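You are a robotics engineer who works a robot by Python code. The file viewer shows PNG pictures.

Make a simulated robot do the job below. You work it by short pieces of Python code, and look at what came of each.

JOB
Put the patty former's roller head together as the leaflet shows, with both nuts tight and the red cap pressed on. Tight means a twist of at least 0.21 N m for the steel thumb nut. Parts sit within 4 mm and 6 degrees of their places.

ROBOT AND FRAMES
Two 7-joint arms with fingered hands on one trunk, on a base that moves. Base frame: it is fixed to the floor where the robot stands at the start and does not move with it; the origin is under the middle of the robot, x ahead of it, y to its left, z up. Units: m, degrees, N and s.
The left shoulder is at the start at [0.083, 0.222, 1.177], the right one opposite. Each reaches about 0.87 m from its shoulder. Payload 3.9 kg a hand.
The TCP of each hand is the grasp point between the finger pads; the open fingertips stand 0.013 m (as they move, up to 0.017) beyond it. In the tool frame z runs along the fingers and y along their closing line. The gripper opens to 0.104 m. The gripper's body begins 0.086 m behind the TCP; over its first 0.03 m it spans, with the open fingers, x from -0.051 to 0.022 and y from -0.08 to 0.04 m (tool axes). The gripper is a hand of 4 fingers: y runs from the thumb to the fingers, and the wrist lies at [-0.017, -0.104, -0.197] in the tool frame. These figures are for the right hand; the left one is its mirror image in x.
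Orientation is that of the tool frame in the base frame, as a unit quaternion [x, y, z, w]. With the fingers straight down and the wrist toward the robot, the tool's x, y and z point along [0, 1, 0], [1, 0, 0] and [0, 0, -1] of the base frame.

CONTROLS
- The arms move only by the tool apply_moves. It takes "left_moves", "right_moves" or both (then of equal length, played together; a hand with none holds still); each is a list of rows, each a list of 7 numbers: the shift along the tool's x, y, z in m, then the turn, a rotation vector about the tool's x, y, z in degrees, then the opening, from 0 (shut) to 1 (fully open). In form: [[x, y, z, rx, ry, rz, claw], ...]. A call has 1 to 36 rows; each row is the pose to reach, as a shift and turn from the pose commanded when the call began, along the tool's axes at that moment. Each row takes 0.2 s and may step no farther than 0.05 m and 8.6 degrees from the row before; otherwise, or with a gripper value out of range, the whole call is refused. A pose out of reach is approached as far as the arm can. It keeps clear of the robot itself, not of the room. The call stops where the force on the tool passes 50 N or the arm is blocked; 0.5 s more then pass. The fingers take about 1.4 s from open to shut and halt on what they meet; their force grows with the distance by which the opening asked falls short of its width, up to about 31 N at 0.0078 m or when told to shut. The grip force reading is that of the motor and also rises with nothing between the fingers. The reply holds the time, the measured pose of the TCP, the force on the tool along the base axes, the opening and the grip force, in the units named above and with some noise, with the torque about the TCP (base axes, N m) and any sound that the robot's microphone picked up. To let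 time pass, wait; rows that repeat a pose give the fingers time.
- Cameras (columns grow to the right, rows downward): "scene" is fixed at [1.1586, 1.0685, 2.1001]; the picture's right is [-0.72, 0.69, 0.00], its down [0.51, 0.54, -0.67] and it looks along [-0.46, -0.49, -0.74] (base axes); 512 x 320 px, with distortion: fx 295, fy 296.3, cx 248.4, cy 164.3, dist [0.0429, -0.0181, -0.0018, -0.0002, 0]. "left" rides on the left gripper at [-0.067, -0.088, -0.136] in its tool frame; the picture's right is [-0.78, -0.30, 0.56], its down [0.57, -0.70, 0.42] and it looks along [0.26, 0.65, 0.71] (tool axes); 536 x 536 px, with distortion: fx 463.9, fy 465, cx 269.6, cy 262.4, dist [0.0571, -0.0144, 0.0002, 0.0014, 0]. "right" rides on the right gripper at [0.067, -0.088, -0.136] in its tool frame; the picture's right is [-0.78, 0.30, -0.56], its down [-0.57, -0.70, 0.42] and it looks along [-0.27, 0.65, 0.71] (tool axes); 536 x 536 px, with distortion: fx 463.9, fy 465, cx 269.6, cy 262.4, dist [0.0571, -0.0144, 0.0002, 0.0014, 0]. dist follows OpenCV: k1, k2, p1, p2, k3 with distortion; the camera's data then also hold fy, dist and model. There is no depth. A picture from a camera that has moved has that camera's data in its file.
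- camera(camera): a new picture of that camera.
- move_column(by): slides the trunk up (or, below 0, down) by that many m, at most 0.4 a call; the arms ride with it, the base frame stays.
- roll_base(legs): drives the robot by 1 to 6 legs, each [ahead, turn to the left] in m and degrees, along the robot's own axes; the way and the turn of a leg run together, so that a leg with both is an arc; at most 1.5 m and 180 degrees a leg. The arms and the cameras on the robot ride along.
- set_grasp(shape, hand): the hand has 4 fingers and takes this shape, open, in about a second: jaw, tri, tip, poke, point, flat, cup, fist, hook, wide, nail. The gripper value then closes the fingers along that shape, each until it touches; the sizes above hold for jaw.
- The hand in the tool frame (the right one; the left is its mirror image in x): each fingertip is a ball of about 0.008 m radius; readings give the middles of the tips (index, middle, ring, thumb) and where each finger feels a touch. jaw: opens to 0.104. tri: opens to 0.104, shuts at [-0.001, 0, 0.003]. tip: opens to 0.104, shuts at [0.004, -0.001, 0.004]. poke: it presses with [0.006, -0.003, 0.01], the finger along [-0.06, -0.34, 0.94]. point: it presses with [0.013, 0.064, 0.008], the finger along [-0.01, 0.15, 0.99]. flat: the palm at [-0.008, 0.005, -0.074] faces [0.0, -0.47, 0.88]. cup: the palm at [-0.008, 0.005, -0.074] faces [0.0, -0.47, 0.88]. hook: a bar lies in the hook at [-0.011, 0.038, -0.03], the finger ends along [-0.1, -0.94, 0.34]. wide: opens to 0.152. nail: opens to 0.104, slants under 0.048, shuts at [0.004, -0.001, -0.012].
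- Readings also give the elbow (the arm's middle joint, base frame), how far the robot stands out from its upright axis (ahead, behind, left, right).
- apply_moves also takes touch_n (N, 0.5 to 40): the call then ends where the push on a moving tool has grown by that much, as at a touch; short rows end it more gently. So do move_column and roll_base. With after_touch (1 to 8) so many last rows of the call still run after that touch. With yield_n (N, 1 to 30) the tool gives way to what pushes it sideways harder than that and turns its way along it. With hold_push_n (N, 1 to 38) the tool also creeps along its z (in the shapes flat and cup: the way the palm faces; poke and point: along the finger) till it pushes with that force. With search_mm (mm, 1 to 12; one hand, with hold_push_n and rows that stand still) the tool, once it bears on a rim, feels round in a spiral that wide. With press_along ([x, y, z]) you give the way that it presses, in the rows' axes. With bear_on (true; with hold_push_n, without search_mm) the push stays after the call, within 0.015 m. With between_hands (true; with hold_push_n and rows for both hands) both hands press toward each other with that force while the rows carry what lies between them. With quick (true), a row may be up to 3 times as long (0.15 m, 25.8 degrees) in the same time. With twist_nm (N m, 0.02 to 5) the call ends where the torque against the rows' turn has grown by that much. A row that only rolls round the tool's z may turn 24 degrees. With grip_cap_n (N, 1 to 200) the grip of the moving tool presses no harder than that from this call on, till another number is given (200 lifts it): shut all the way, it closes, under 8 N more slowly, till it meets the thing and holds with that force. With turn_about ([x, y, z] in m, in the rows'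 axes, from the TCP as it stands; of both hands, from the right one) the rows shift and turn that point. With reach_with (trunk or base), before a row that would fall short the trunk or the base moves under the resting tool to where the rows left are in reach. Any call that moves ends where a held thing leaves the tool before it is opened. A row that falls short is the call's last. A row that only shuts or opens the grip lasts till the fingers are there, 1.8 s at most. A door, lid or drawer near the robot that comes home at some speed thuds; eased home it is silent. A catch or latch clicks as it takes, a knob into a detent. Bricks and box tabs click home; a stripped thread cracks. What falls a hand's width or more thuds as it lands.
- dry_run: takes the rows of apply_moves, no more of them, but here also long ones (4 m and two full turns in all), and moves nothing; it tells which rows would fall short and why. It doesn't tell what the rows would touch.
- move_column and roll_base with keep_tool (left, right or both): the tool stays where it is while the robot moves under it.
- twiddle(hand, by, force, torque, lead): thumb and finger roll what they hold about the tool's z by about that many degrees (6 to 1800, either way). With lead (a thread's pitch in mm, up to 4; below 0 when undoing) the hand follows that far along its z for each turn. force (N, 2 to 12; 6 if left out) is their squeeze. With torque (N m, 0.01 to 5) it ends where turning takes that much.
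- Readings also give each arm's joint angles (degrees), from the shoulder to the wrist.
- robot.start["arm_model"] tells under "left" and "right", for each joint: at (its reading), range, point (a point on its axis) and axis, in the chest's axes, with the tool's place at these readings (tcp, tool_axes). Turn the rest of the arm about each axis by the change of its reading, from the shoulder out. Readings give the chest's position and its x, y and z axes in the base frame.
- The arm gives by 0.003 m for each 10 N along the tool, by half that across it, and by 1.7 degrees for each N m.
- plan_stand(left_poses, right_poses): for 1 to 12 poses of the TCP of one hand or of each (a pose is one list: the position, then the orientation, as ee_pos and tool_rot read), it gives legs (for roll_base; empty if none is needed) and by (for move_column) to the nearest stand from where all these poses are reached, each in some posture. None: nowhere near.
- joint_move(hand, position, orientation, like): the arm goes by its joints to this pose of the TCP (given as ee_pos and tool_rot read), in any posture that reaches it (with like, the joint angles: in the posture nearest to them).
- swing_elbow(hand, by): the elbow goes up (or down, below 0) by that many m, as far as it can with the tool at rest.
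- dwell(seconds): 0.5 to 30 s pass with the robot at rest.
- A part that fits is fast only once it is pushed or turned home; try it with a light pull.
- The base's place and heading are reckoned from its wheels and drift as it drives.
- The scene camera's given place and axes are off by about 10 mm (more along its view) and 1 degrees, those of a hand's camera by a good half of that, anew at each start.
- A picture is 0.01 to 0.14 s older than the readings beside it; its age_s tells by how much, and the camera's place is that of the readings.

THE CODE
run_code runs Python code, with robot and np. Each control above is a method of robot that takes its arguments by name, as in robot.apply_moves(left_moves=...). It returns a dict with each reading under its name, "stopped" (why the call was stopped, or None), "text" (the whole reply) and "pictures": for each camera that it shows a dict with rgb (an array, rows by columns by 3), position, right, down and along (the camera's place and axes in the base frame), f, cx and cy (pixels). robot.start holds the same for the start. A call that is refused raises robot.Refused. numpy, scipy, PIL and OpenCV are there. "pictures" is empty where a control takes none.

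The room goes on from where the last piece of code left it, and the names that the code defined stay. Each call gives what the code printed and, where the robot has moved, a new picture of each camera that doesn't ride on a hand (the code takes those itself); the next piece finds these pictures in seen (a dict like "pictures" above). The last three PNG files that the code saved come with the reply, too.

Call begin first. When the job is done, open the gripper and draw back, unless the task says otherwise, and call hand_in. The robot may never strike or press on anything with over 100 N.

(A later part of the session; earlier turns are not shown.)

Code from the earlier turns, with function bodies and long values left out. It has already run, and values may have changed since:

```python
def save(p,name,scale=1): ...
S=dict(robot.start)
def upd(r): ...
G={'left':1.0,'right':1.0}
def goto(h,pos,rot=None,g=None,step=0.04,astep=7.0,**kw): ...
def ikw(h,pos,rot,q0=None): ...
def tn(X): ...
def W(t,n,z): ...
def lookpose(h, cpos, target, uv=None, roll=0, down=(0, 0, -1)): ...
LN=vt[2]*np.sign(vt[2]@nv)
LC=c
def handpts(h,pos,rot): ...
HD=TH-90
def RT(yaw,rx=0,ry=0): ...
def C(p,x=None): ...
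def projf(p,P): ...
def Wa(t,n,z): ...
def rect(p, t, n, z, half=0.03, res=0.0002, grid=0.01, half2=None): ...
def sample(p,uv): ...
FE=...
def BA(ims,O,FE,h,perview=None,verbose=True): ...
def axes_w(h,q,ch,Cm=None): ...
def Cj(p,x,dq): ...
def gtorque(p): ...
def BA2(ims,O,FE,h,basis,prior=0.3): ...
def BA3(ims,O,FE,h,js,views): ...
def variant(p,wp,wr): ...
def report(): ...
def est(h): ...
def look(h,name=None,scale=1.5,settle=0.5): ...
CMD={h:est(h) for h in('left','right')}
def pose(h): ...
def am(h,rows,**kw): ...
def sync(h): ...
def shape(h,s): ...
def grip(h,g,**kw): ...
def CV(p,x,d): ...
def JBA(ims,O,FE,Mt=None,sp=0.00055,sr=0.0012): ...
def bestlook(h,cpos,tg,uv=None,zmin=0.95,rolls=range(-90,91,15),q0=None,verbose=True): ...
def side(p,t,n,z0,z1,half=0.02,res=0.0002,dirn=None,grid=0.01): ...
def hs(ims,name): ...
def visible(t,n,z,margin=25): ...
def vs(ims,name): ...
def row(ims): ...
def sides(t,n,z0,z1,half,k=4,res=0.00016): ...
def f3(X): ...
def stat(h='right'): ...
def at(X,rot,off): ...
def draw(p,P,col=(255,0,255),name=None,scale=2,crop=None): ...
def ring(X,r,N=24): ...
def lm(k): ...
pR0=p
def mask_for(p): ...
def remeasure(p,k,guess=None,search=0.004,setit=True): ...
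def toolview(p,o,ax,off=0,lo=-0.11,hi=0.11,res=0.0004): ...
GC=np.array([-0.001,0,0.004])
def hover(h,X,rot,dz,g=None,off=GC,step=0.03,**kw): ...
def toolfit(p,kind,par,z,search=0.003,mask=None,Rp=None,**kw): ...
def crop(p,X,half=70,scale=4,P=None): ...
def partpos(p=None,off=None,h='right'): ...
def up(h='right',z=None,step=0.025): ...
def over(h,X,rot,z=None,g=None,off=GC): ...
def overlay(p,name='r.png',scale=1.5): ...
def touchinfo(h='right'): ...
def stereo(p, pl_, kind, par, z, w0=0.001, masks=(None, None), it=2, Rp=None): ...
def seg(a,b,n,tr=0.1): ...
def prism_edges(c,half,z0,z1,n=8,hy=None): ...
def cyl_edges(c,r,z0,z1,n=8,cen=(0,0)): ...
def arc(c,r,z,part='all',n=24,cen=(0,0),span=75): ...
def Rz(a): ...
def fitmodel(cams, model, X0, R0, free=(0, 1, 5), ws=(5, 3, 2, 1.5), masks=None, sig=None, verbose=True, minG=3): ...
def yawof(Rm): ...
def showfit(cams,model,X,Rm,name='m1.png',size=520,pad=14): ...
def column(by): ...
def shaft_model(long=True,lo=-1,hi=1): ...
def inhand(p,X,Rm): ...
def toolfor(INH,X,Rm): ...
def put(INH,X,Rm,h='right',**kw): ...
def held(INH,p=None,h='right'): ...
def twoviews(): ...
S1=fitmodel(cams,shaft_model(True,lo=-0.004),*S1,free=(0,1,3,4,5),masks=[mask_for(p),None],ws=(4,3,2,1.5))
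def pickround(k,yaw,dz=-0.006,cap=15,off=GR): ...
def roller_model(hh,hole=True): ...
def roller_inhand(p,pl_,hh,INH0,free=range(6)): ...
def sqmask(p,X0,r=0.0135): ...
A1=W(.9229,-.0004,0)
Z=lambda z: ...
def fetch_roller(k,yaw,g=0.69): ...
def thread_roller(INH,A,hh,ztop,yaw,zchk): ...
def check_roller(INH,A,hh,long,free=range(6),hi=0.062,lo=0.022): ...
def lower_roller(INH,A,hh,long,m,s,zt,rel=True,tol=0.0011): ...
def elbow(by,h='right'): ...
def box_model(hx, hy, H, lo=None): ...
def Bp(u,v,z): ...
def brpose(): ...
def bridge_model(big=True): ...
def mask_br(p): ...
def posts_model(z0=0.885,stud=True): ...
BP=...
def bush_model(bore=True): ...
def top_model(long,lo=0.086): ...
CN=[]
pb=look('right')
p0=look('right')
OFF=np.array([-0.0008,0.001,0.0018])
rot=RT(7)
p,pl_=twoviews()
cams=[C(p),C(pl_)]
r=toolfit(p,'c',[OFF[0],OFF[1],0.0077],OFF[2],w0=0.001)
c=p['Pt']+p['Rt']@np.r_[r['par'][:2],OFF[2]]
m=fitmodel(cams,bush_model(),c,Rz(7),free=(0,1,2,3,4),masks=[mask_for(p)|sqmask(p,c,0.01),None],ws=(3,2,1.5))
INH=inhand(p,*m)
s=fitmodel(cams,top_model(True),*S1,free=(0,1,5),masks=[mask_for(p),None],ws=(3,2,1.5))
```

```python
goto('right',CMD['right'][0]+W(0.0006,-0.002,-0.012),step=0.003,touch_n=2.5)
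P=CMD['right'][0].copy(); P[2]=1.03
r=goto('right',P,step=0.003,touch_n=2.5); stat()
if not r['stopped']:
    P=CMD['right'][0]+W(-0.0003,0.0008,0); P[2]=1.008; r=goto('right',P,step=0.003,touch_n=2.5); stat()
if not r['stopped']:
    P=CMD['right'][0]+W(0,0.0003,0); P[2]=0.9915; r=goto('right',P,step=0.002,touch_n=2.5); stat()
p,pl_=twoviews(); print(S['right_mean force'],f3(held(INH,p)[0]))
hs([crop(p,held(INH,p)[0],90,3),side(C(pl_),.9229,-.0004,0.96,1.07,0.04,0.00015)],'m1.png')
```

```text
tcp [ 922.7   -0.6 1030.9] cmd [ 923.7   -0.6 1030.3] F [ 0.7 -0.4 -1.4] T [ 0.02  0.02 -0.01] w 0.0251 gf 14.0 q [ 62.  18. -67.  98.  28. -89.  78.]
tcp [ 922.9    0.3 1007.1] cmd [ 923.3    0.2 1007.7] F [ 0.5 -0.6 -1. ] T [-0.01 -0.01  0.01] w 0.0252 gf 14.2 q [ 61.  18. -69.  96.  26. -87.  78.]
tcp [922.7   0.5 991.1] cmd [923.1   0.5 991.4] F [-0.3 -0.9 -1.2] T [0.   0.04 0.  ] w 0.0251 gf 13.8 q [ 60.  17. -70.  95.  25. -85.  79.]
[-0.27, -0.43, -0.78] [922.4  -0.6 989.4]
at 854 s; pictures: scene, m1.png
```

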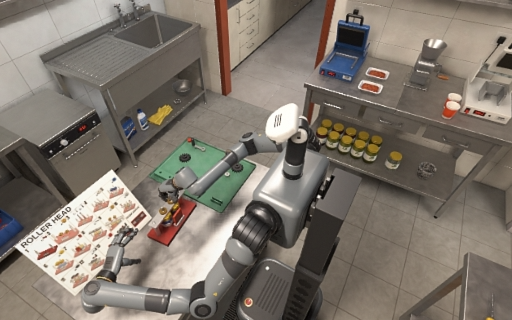

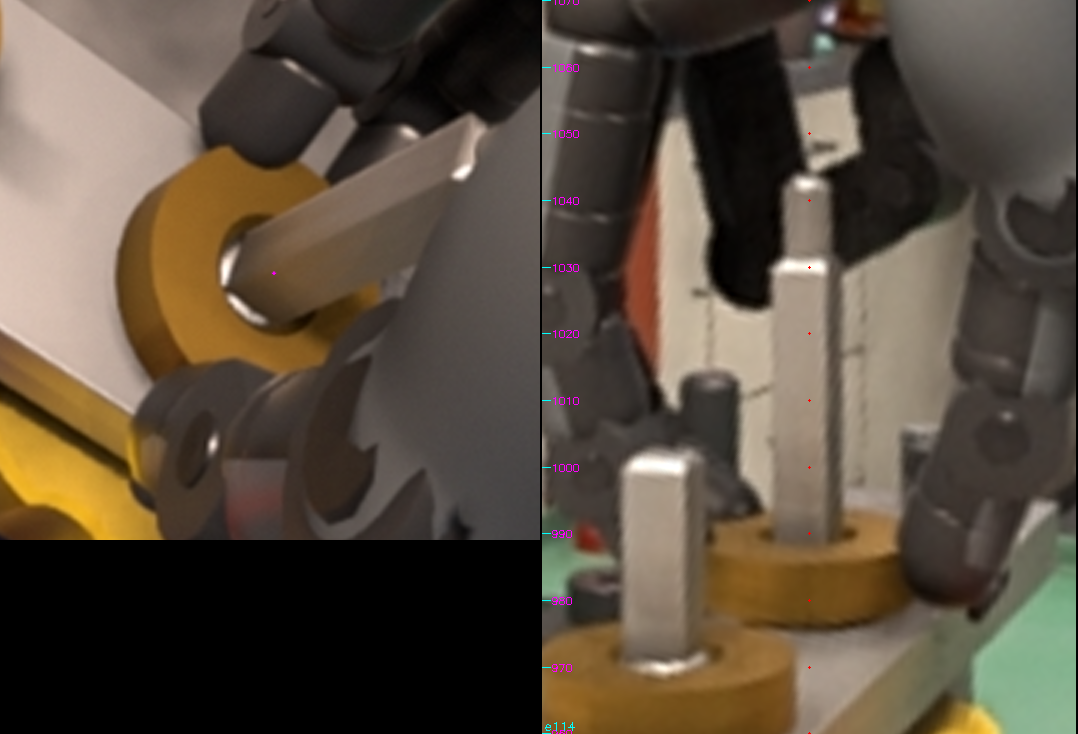

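```python
grip('right',0.38); goto('right',CMD['right'][0]+Z(0.07),step=0.01); up(z=1.10,step=0.02)
rot=RT(10); over('right',lm('nut2'),rot,z=1.10,g=0.37); hover('right',lm('nut2'),rot,0.04,step=0.02)
p=look('right'); r=remeasure(p,'nut2'); t,n=FE['nut2'][1][:2]
hs([overlay(p,None),rect(C(p),t,n,0.880,0.02,0.00006,0.005)],'m1.png')
hs([side(C(pb),t,n,0.85,0.90,0.02,0.0001),side(C(pR0),t,n,0.85,0.90,0.02,0.0001)],'m2.png')
```

```text
nut2 [ 691.5 -158.2    4.1] [] inl 1.0 shift [-0.3 -0.3]
at 866 s; pictures: scene, m1.png, m2.png
```

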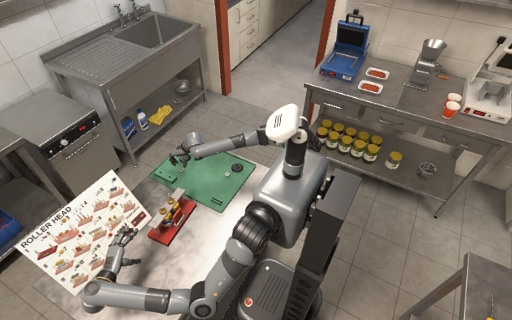

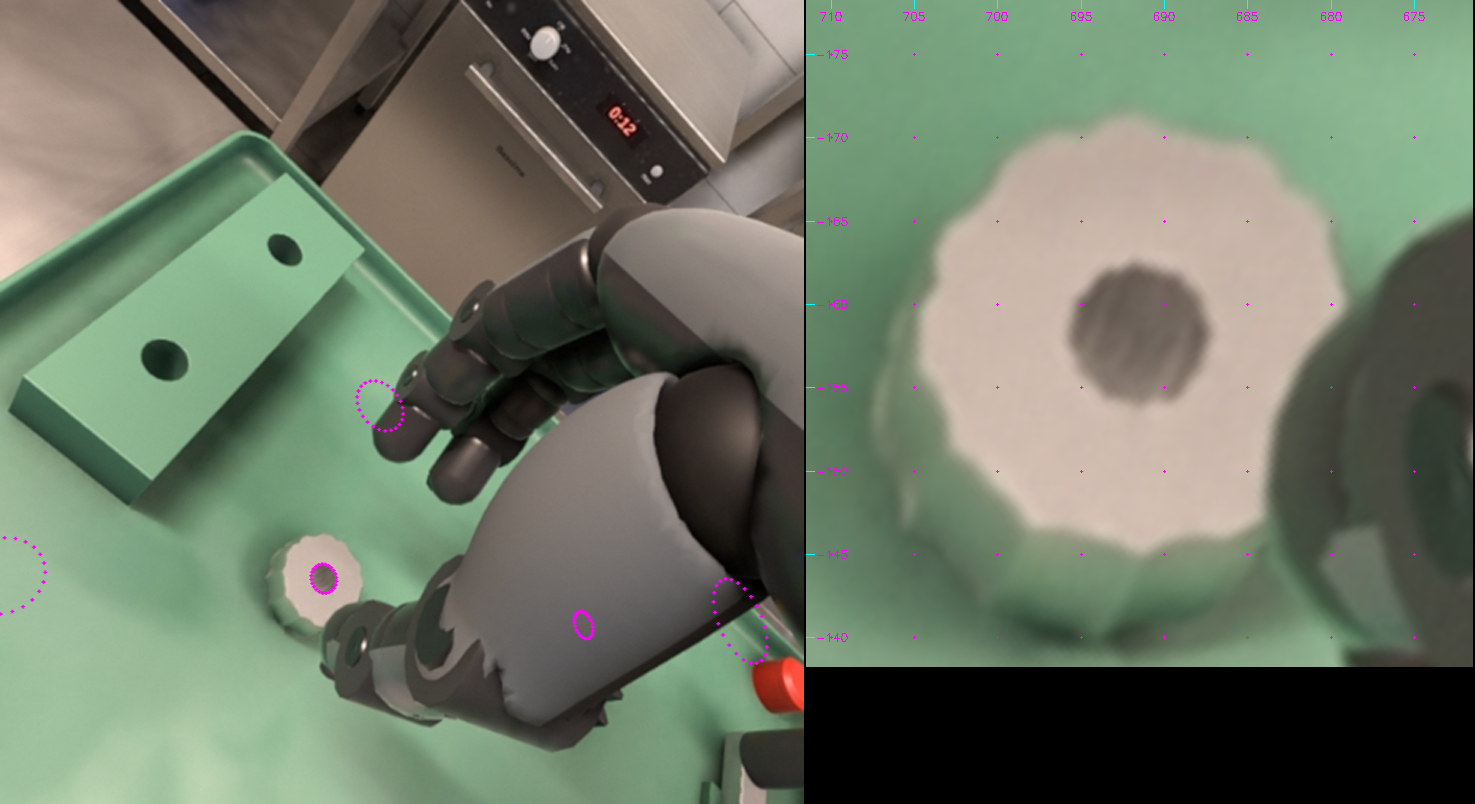

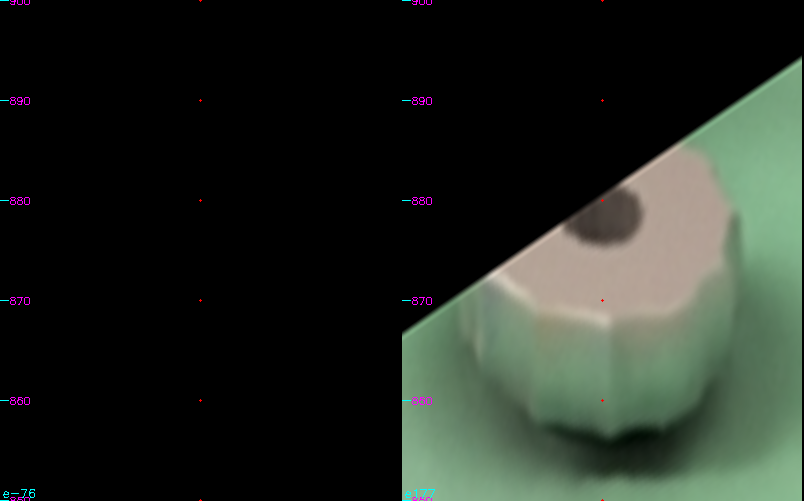

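```python
pos,rl=lookpose('left',W(1.36,0.18,1.07),W(1.0,0.01,1.0),uv=(400,270),roll=15); hp=handpts('left',pos,rl); print(tn(pos),((hp-LC)@LN).min(),ikw('left',pos,rl,S['left_joint angles']))
goto('left',pos,rl,step=0.02); stat('left')
pb=pickround('nut2',10,dz=-0.0048,off=GC,cap=14)
OFF=inhand(pb,lm('nut2'),Rz(0))[0]; print(OFF)
P2=Bp(0.095,-0.0002,0); P1=Bp(-0.095,-0.0002,0); print(f3(P1),f3(P2))
for yaw in(-40,-20,7,40,70,90): print(yaw,ikw('right',P2+Z(1.0),RT(yaw),S['right_joint angles']))
up(z=1.09); goto('right',W(0.90,0.06,1.09),RT(30),step=0.03); rot=RT(50); hover('right',P2,rot,1.09,off=OFF,step=0.025); hover('right',P2,rot,1.03,off=OFF,step=0.012)
p,pl_=twoviews(); stat(); save(p,'r.png',1.5); save(pl_,'l.png',1.5)
```

```text
[1.2374 0.0619 1.0225] 0.1509587927463229 (array([ 12.4869,  49.0953,  22.5161,  61.5916, 124.3502, -99.4713, -63.8184]), np.float64(0.0008386081607744742), np.float64(15.528711903079667))
tcp [1237.6   61.5 1023.3] cmd [1237.5   61.8 1022.8] F [-0.6 -0.  -0.8] T [-0.02  0.02  0.02] w 0.096 gf 0.0 q [  15.   43.   32.   63.  114. -104.  -60.]
tcp [ 692.1 -158.   879.5] cmd [ 692.4 -158.   879.2] F [ 0.1  0.4 -0.8] T [-0.    0.02  0.03] w 0.0384 gf 0.0 q [ 48.  32. -58.  72.  32. -51.  46.]
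tcp [ 692.3 -158.   880. ] cmd [ 692.3 -158.   879.4] F [-0.3 -0.9  0.1] T [ 0.01 -0.01 -0.02] w 0.0177 gf 9.9 q [ 48.  32. -58.  72.  32. -51.  46.]
['right_fingertips: [[0.0082, 0.0182, 0.0045], [-0.0107, 0.0173, 0.0039], [-0.0304, -0.0053, -0.0635], [0.0, -0.0177, 0.003]]', 'right_touch: [[0.0036, 0.0138, 0.0036], [-0.0071, 0.0127, 0.0045], -, [0.0005, -0.0122, 0.0037]]']
[-0.0007  0.0003 -0.0003]
[858.2  -8.4   0. ] [1046.9   13.6    0. ]
-40 (array([ 99.2014, -23.    , -97.7288,  37.3361,  76.6884, -89.0813, 122.7976]), np.float64(2.557055358206685), np.float64(2.3107915581022098e-10))
-20 (array([ 98.8633,  -9.8035, -97.3893,  59.8904,  68.2294, -81.096 , 116.6147]), np.float64(0.0021637977028264995), np.float64(13.196544680150621))
7 (array([ 91.3059,   2.033 , -92.8278,  74.9787,  52.6553, -70.6999,  97.7927]), np.float64(0.001299286474157332), np.float64(25.032979348298618))
40 (array([ 79.4786,   9.5304, -82.6424,  80.3353,  47.206 , -57.0851,  59.939 ]), np.float64(0.0008542064453410999), np.float64(32.530362565997606))
70 (array([ 78.1351,  10.7531, -76.7904,  75.877 ,  69.2313, -47.7655,  14.3731]), np.float64(9.226541435584328e-05), np.float64(33.753112945754204))
90 (array([ 80.5562,   7.1825, -73.0882,  65.072 ,  91.5451, -51.0424, -21.6407]), np.float64(0.00012023280124318261), np.float64(30.182474578452457))
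tcp [1046.9   13.4 1028.5] cmd [1047.1   14.3 1029.5] F [-0.7 -0.1 -0.3] T [-0.01  0.    0.01] w 0.018 gf 9.5 q [ 70.   6. -67.  80.  45. -64.  38.]
at 886 s; pictures: scene, r.png, l.png
```

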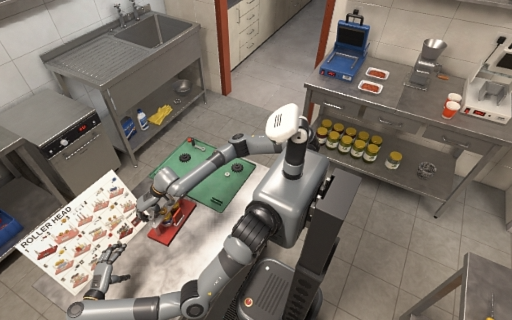

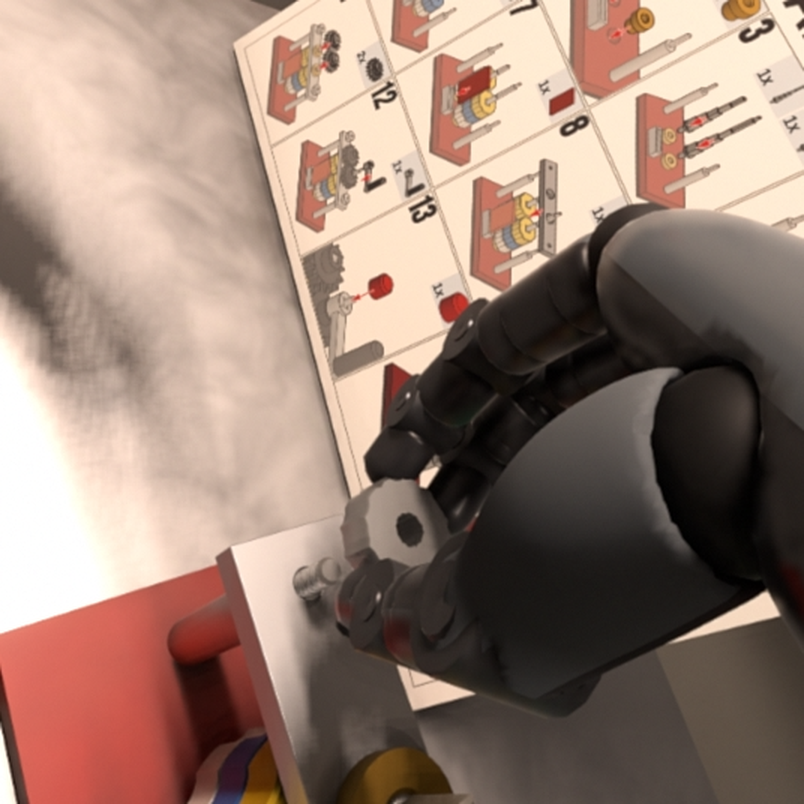

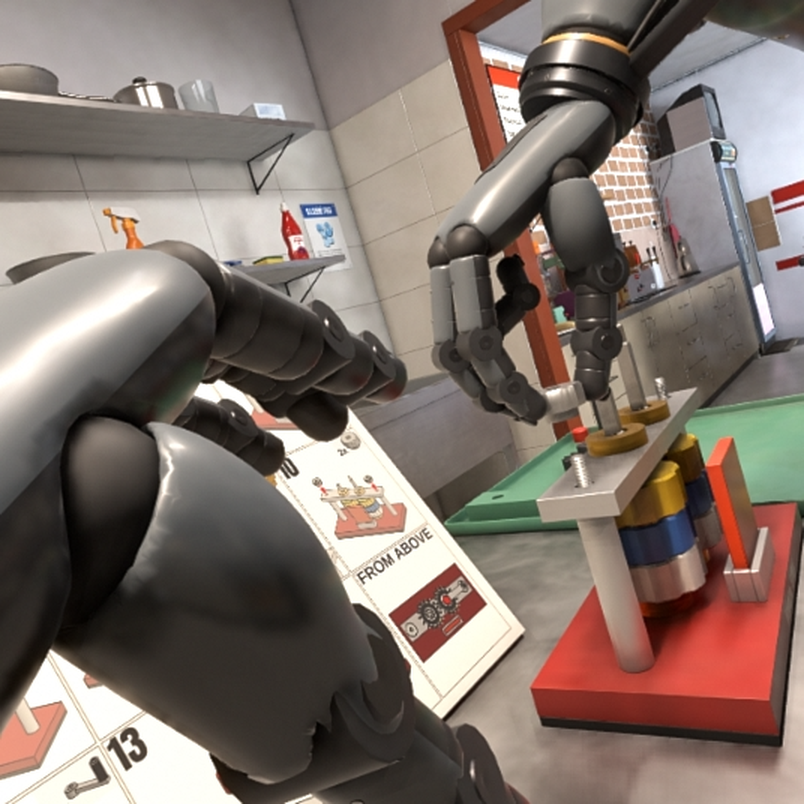

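```python
r=toolfit(p,'c',[OFF[0],OFF[1]+0.001,0.0041],OFF[2],w0=0.001); print(r['par']*1000,r['inl']); OFF=np.r_[r['par'][:2],OFF[2]]
im0=side(C(pl_),*tn(P2)[:2],0.97,1.045,0.03,0.0001)
rot=RT(25); hover('right',P2,rot,1.013,off=OFF,step=0.005,astep=5)
p,pl_=twoviews(); stat(); print(f3(partpos(p)))
r=toolfit(p,'c',[OFF[0],OFF[1],0.0041],OFF[2],w0=0.001); print(r['par']*1000,r['inl'])
b=fitmodel([C(p),C(pl_)],posts_model(),*BP,free=(0,1,5),masks=[mask_for(p),None],ws=(2,1.5))
hs([im0,side(C(pl_),*tn(P2)[:2],0.97,1.045,0.03,0.0001)],'m1.png'); hs([crop(p,partpos(p),70,5,P=np.vstack([ring(partpos(p),.0041),ring(P2+Z(.993),.004)]))],'m2.png')
```

```text
[-0.8381  1.1305  4.0815] 1.0
tcp [1048.1   14.7 1011.7] cmd [1047.4   15.  1012.3] F [-0.5  0.  -0.7] T [-0.01  0.   -0.01] w 0.0176 gf 9.8 q [ 68.   1. -69.  77.  30. -75.  64.]
[1047.6   13.1 1012.3]
[-0.5744  0.9218  4.1123] 1.0
fit [952.5   2.1   0. ] tilt(t,n) [0. 0.] yaw 7.3 n 110 inl 0.66
at 890 s; pictures: scene, m1.png, m2.png
```

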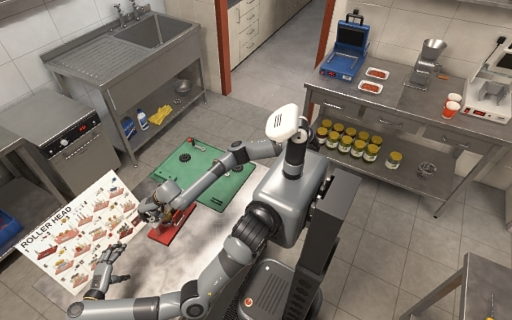

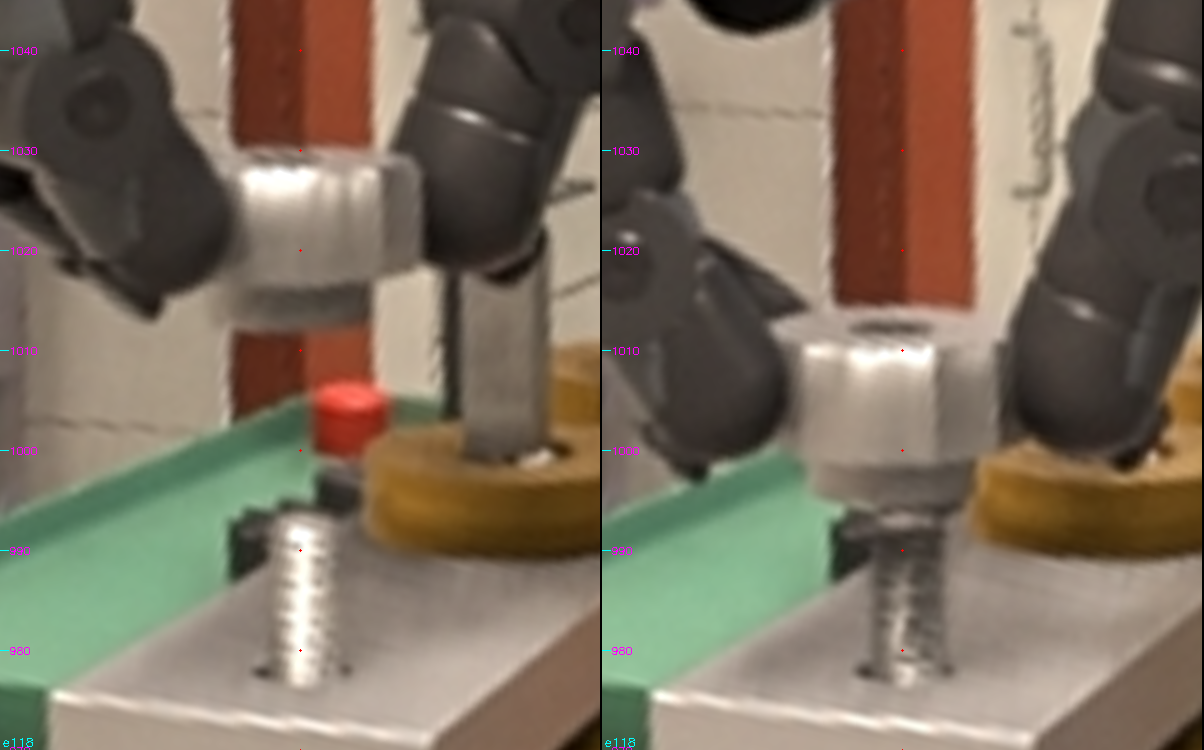

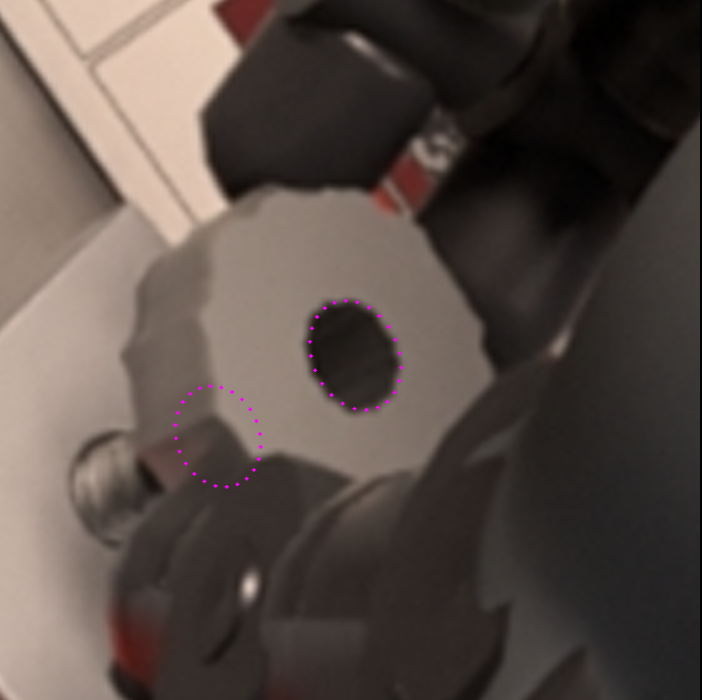

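```python
OFF=np.array([-0.0006,0.0011,-0.0003])
for yaw in(100,115,130): print(yaw,ikw('right',P2+Z(1.01),RT(yaw),S['right_joint angles']))
hover('right',P2,rot,1.02,off=OFF,step=0.005)
def spin(X,yaw0,yaw1,z,off,dy=6,**kw):
    # rows that turn about the upright axis through X, keeping tool point off on it
    n=int(np.ceil(abs(yaw1-yaw0)/dy)); p0,r0=pose('right'); rows=[]
    for i in range(1,n+1):
        rot=RT(yaw0+(yaw1-yaw0)*i/n); pos=at(np.r_[X[:2],z if np.isscalar(z) else z[0]+(z[1]-z[0])*i/n],rot,off)
        rows.append(list(map(float,np.r_[r0.inv().apply(pos-p0),(r0.inv()*rot).as_rotvec(degrees=True),G['right']])))
    return am('right',rows,**kw)
spin(P2,25,110,1.02,OFF); rot=RT(110); hover('right',P2,rot,1.0125,off=OFF,step=0.004)
p,pl_=twoviews(); stat(); print(f3(partpos(p)))
b=fitmodel([C(p)],posts_model(),*BP,free=(0,1),masks=[mask_for(p)],ws=(2,1.5))
hs([side(C(pl_),*tn(P2)[:2],0.97,1.045,0.03,0.0001),crop(p,partpos(p),70,5,P=np.vstack([ring(partpos(p),.0041),ring(P2+Z(.993),.004),ring(P2+Z(.978),.004)]))],'m1.png'); save(p,'r.png',1.5)
```

```text
100 (array([ 82.3701,   3.4531, -69.07  ,  56.5105,  99.5306, -57.8852, -38.4205]), np.float64(0.0011363465824242452), np.float64(26.453122668740974))
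115 (array([ 85.8693,  -8.2981, -59.7688,  33.4239, 103.3211, -71.3447, -64.1656]), np.float64(0.0081569736118588), np.float64(14.701874615103836))
130 (array([ 87.8158, -16.0779, -43.8278,  20.6642,  91.3742, -81.2397, -82.2409]), np.float64(15.355998541622279), np.float64(6.922087081924296))
tcp [1045.5   13.  1012.9] cmd [1045.6   13.6 1012.3] F [0.5 0.3 0.6] T [0.01 0.02 0.02] w 0.0178 gf 10.0 q [ 82.  -3. -60.  45.  98. -68. -54.]
[1046.5   13.3 1013.1]
fit [959.    0.4   0. ] tilt(t,n) [0. 0.] yaw 6.7 n 17 inl 0.41
at 898 s; pictures: scene, m1.png, r.png
```

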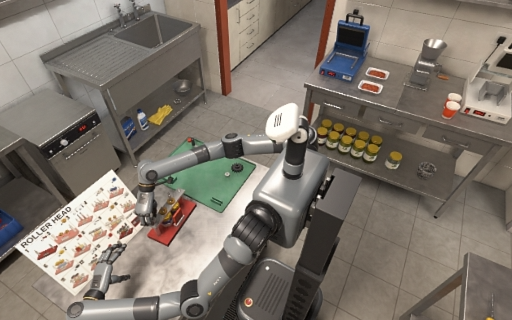

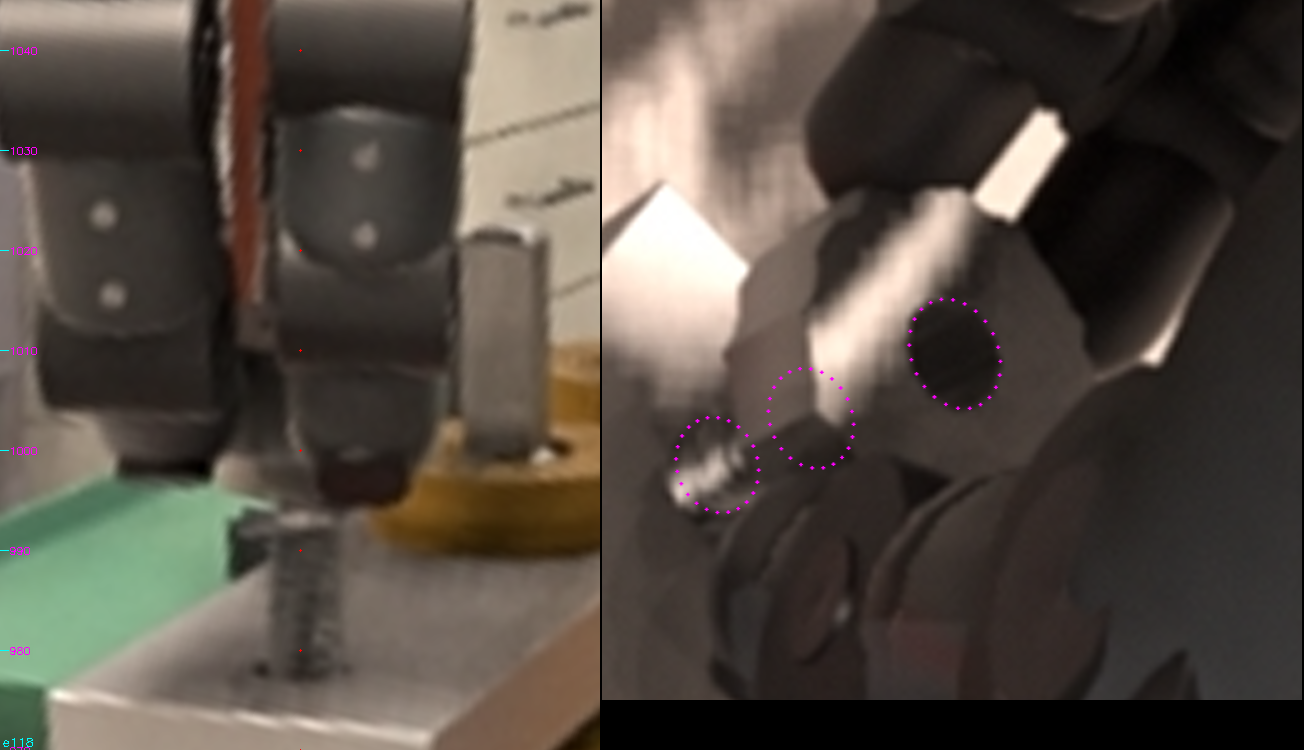

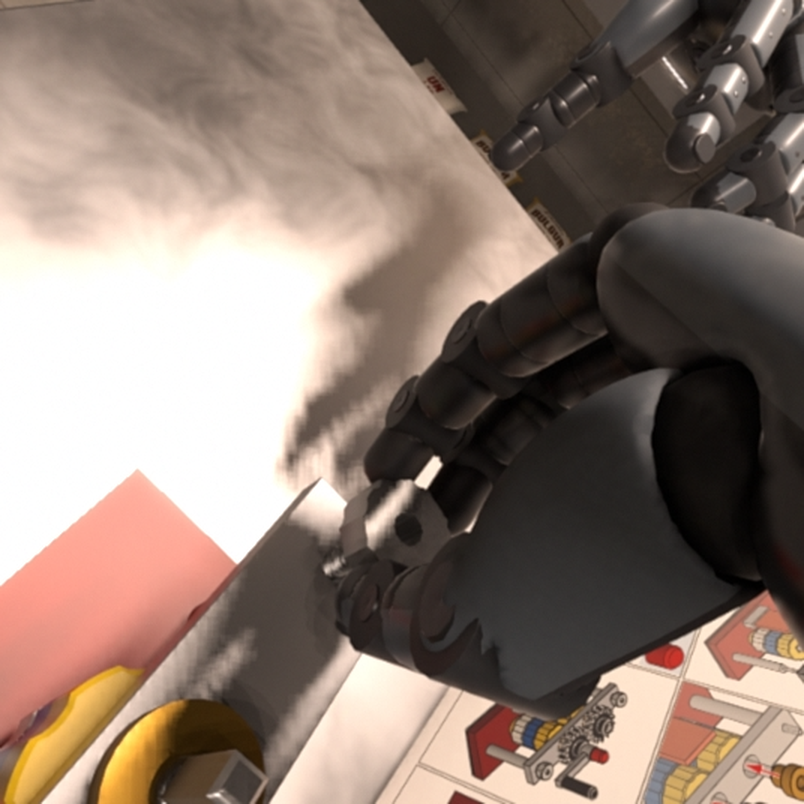

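```python
r=goto('right',CMD['right'][0]+W(0.0,0.0007,-0.009),step=0.0015,touch_n=2); 
p,pl_=twoviews(); stat(); print(f3(partpos(p)),S['right_mean force'])
hs([side(C(pl_),*tn(P2)[:2],0.97,1.045,0.03,0.0001),crop(p,partpos(p),70,5,P=np.vstack([ring(partpos(p),.0041),ring(P2+Z(.978),.004)]))],'m1.png')
```

```text
tcp [1045.6   14.8 1003.9] cmd [1045.6   14.4 1003.5] F [ 1.5 -0.7 -0.1] T [-0.    0.03  0.  ] w 0.018 gf 9.5 q [ 87.  -1. -73.  44. 113. -62. -56.]
[1046.4   14.6 1004.2] [0.51, -0.18, -0.25]
at 902 s; pictures: scene, m1.png
```

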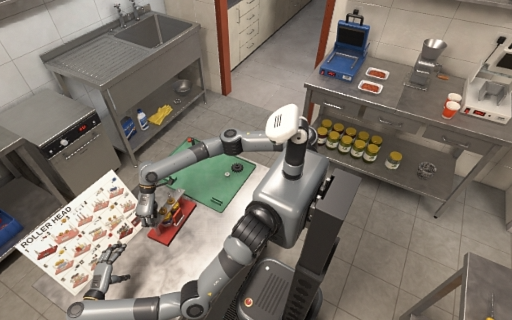

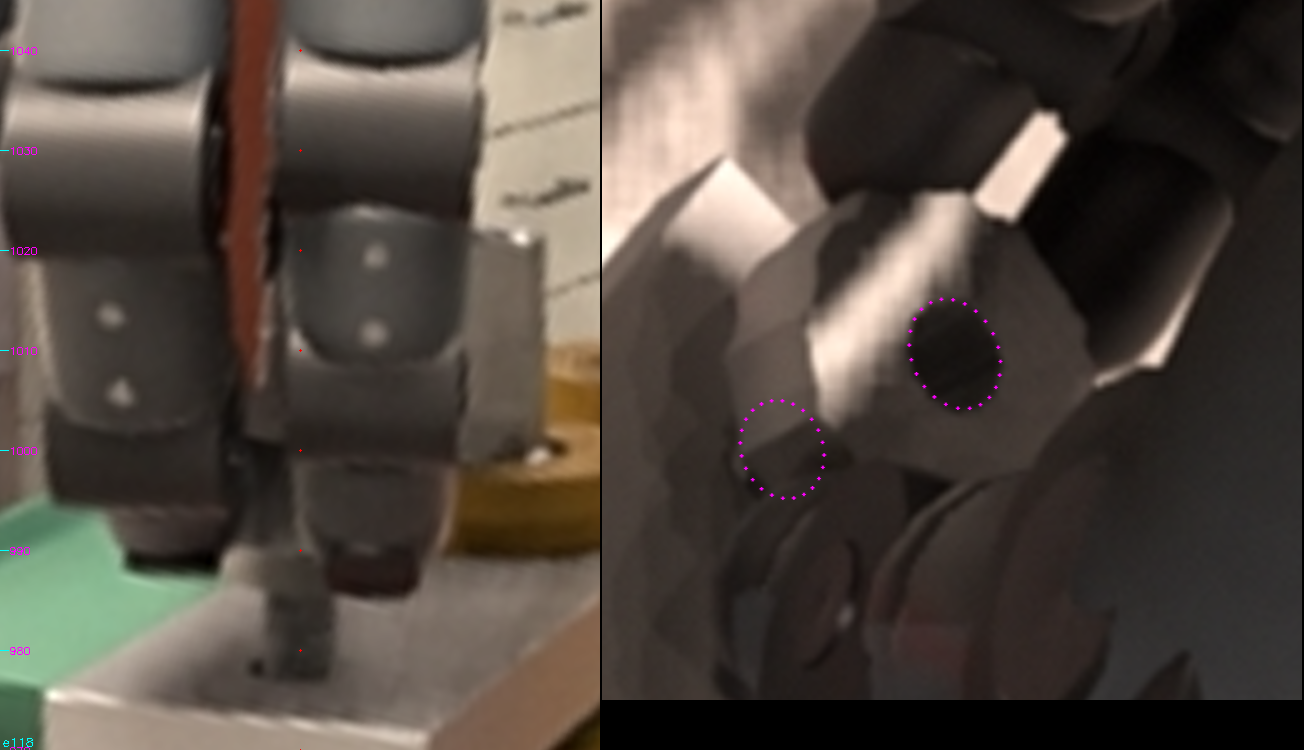

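```python
r=goto('right',CMD['right'][0]+W(0.0,0.0,-0.008),step=0.0015,touch_n=2); 
p,pl_=twoviews(); stat(); print(f3(partpos(p)),S['right_mean force'])
hs([side(C(pl_),*tn(P2)[:2],0.97,1.045,0.03,0.0001),crop(p,partpos(p),70,5,P=np.vstack([ring(partpos(p),.0041),ring(P2+Z(.978),.004)]))],'m1.png')
```

```text
STOP: stopped in row 5 (right hand): the force on the tool changed by as much as was asked; the commanded pose now lies on the row's line, as far along as the tool got
tcp [1046.4   14.1  998.6] cmd [1046.4   14.1  998.8] F [ 1.8 -1.4 -1.7] T [-0.01 -0.02 -0.06] w 0.0185 gf 13.4 q [ 87.  -2. -73.  44. 113. -62. -56.]
[1047.2   13.9  999.2] [1.47, -0.76, -1.36]
at 906 s; pictures: scene, m1.png
```

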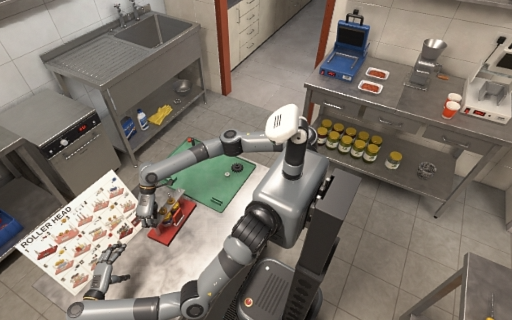

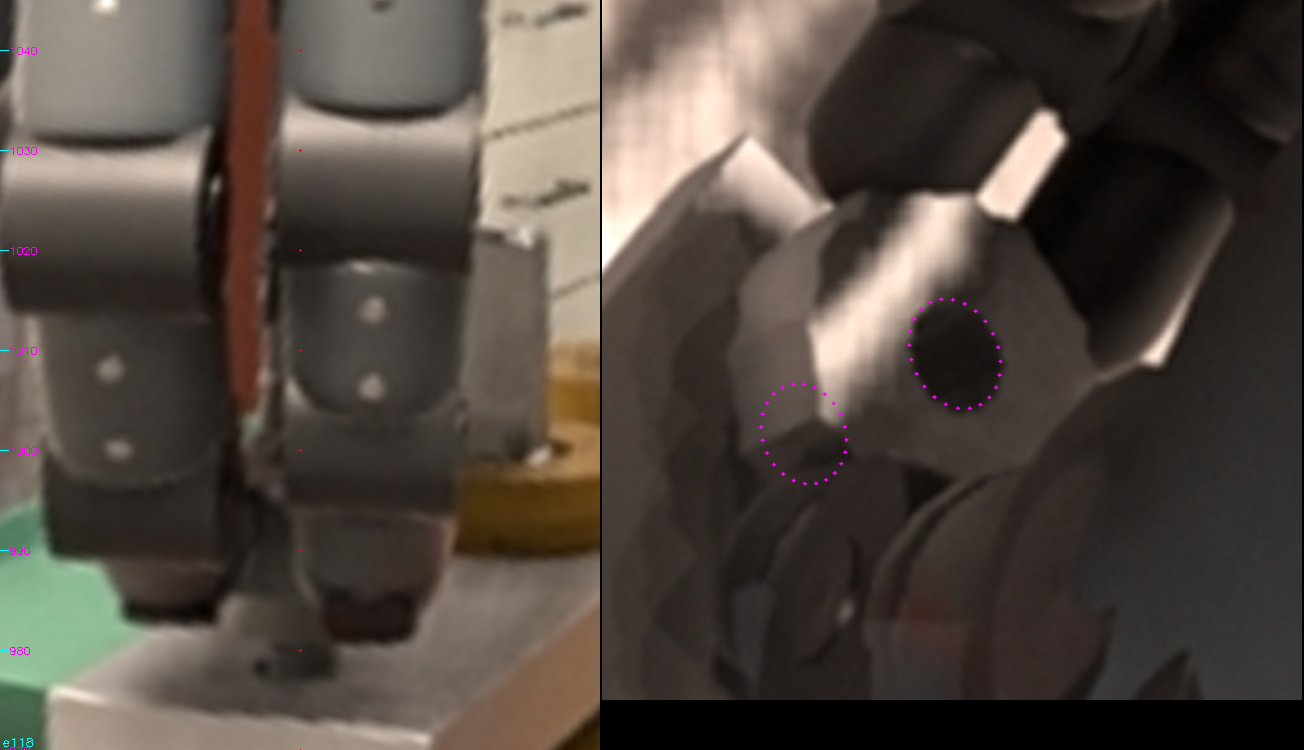

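```python
def curyaw(h='right'):
    y=CMD[h][1].apply([0,1,0]); return (np.degrees(np.arctan2(y[1],y[0]))-HD+180)%360-180
NX=W(1.0468,0.0139,0); z0=CMD['right'][0][2]+0.0003
r=spin(NX,curyaw(),-10,z0,OFF,dy=6,hold_push_n=2,twist_nm=0.15); print(r['text'][:400])
p,pl_=twoviews(); stat(); print(f3(partpos(p)),S['right_mean force'],curyaw())
hs([side(C(pl_),*tn(P2)[:2],0.97,1.045,0.03,0.0001),crop(p,partpos(p),70,5,P=np.vstack([ring(partpos(p),.0041),ring(P2+Z(.978),.004)]))],'m1.png')
```

```text
clock: 912.8
left_ee_pos: [1.17, 0.4076, 1.0225]
left_tool_rot: [0.85, -0.299, -0.31, 0.303]
left_force: [-0.8, -0.2, 0.1]
left_torque: [0.01, 0.01, 0.03]
left_gripper_width: 0.096
left_grasp_force: 0.0
left_shape: jaw
left_fingertips: [[-0.012, 0.0566, 0.0023], [0.0112, 0.0597, 0.0042], [0.0347, 0.0598, 0.0007], [0.0011, -0.061, -0.0002]]
left_joint angles: [14.8, 42.6, 31.8, 63.4, 114.3, -104.3,
tcp [1047.4   14.9  997.6] cmd [1047.1   14.6  997.5] F [ 2.  -0.8  1.1] T [-0.02  0.02  0.01] w 0.0183 gf 14.5 q [ 94.  -5. -94.  67.  59. -79. 110.]
[1046.6   13.6  997.5] [2.03, -0.63, 1.09] -9.833308261589167
at 914 s; pictures: scene, m1.png
```

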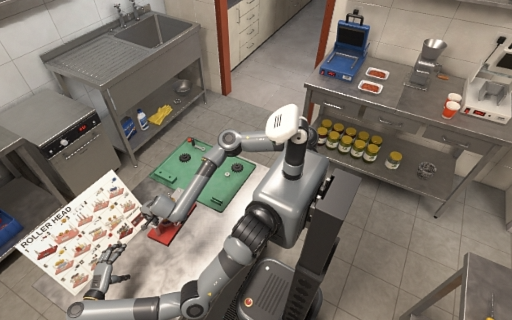

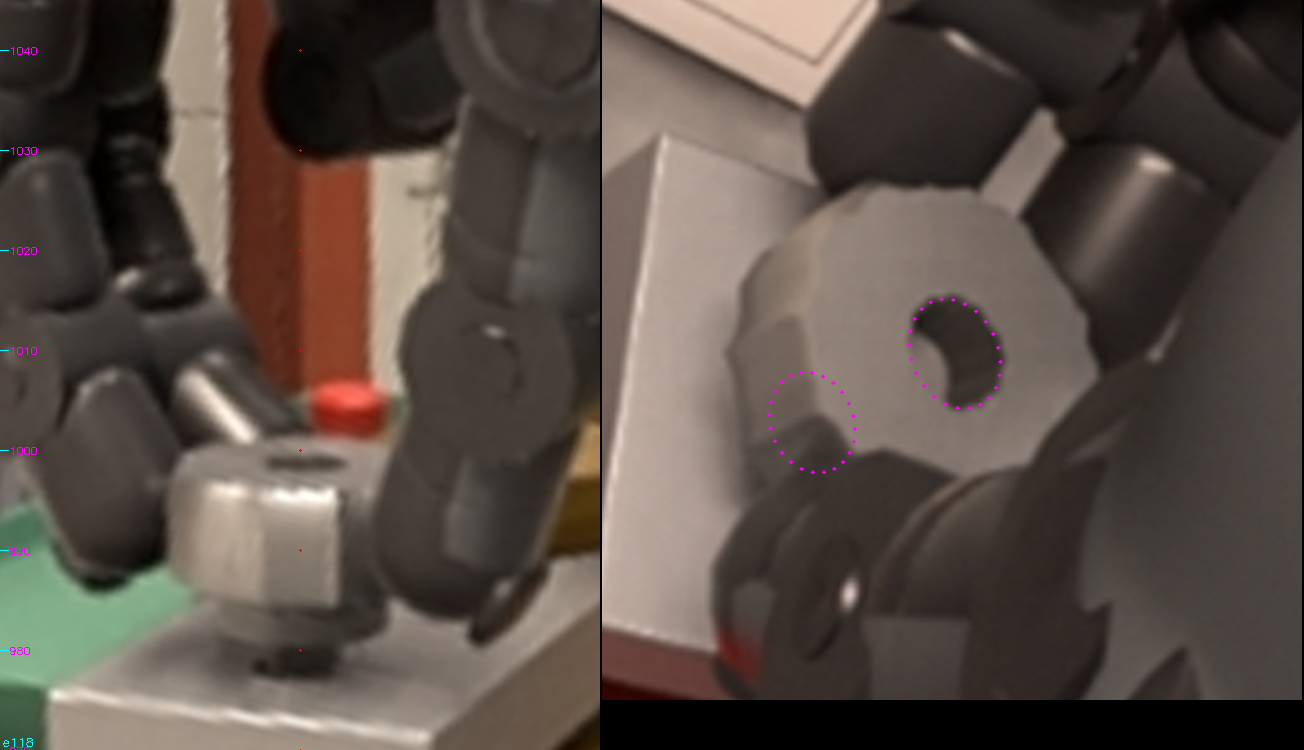

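```python
def nutz(pl_,X,z):
    best=None
    for dz in np.arange(-0.004,0.003,0.0001):
        pts=ring(np.r_[X[:2],z+dz],0.0022,12); v=sample(pl_,projf(C(pl_),pts)).mean()
        if best is None or v<best[0]: best=(v,z+dz)
    return best[1]
def stroke(X,z,y0,y1,twist=0.12,cap=14,gopen=0.34,dy=7):
    grip('right',gopen)
    spin(X,curyaw(),y0,z,OFF,dy=8)
    hover('right',np.r_[X[:2],0],RT(y0),z,off=OFF,step=0.004)
    grip('right',0.0,grip_cap_n=cap)
    r=spin(X,y0,y1,(z,z-0.0004),OFF,dy=dy,twist_nm=twist); return r
OFF=np.array([-0.0006,0.0008,-0.0003]); zn=nutz(pl_,NX,0.9987); print(zn); tot=120
for i in range(4):
    r=stroke(NX,zn,100,-5); y=curyaw(); tot+=100-y
    pl_=look('left'); zn=nutz(pl_,NX,zn); print(i,round(tot),round(zn,4),'T',S['right_torque'],'F',S['right_mean force'],'w',S['right_gripper_width'])
    if r['stopped']: break
p=look('right',settle=0)
hs([side(C(pl_),*tn(P2)[:2],0.97,1.045,0.03,0.0001),crop(p,partpos(p),70,5,P=np.vstack([ring(partpos(p),.0041)]))],'m1.png')
```

```text
0.9987
0 225 0.9987 T [0.0, -0.02, 0.01] F [3.76, -0.59, -0.2] w 0.0194
1 330 1.0016 T [0.0, 0.0, 0.02] F [-0.41, 0.24, 0.61] w 0.0175
2 435 1.0015 T [-0.01, -0.02, 0.0] F [0.55, 1.6, -0.09] w 0.0199
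3 540 1.0009 T [0.02, -0.03, 0.04] F [4.82, -0.87, 0.18] w 0.0183
at 959 s; pictures: scene, m1.png
```

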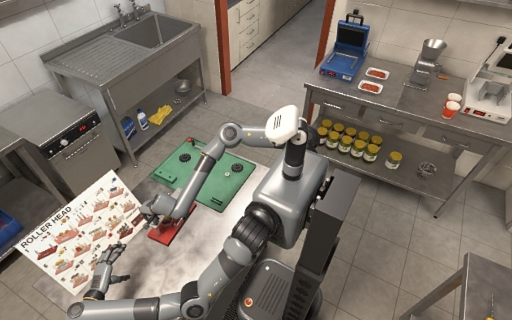

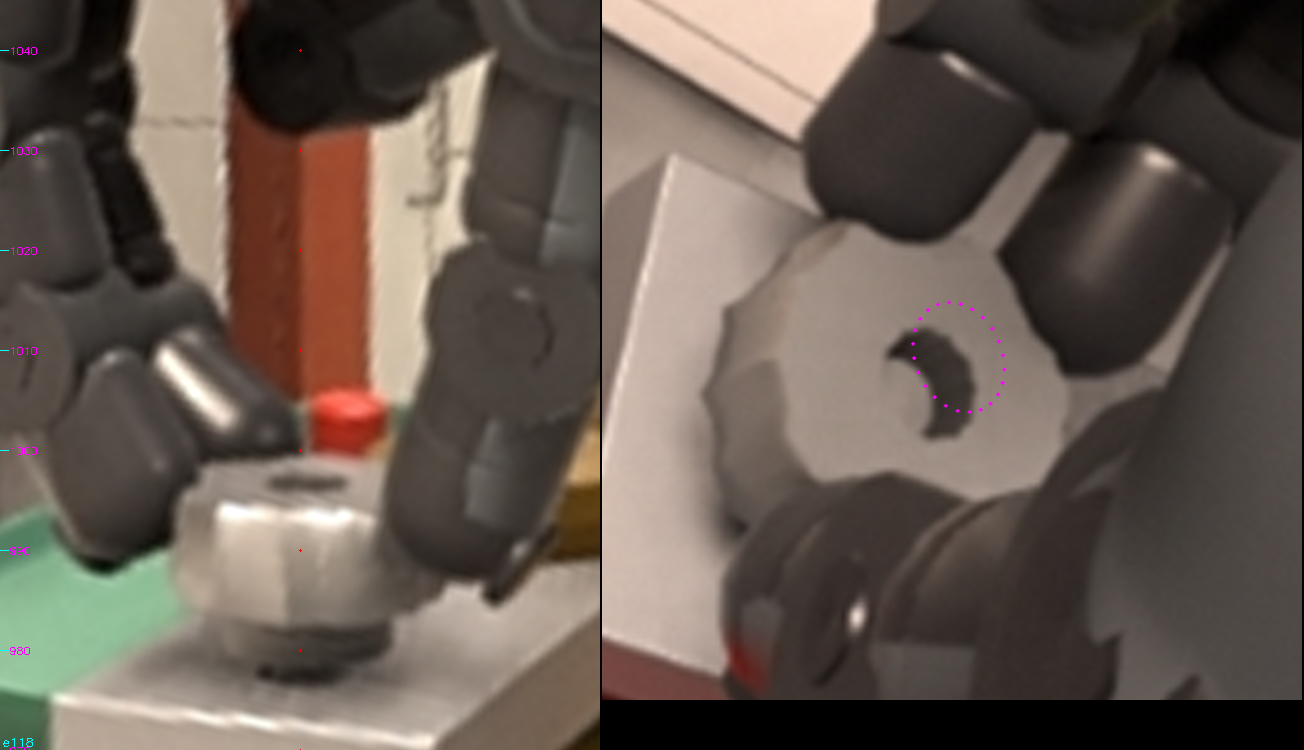

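```python
OFF=np.array([-0.0011,0.0008,-0.0003]); zn=0.9968
for i in range(8):
    r=stroke(NX,zn,100,-5); y=curyaw(); tot+=100-y; zn-=0.0014*(100-y)/360
    upd(robot.dwell(seconds=0.5)); print(i,round(tot),round(zn,4),'T',S['right_torque'],'F',S['right_mean force'],'w',S['right_gripper_width'])
    if r['stopped']: break
p,pl_=twoviews()
hs([side(C(pl_),*tn(P2)[:2],0.97,1.045,0.03,0.0001),crop(p,partpos(p),70,5,P=np.vstack([ring(partpos(p),.0041)]))],'m1.png')
```

```text
0 645 0.9964 T [0.0, -0.01, 0.02] F [-1.28, -1.63, 0.1] w 0.0187
1 750 0.996 T [-0.06, -0.01, 0.03] F [1.22, -1.01, -0.03] w 0.0174
2 855 0.9956 T [0.0, -0.04, 0.03] F [4.09, 0.72, 0.47] w 0.0163
3 960 0.9952 T [0.02, -0.01, 0.01] F [0.47, -0.25, 0.01] w 0.0197
4 1065 0.9948 T [-0.03, -0.02, -0.02] F [1.36, -1.51, 0.39] w 0.0189
5 1170 0.9943 T [-0.04, 0.0, 0.06] F [2.27, -1.81, 0.87] w 0.0197
6 1275 0.9939 T [-0.03, 0.02, 0.01] F [-1.91, -1.15, 0.11] w 0.0194
7 1380 0.9935 T [-0.04, -0.02, 0.03] F [0.89, -1.14, -0.14] w 0.0176
at 1050 s; pictures: scene, m1.png
```

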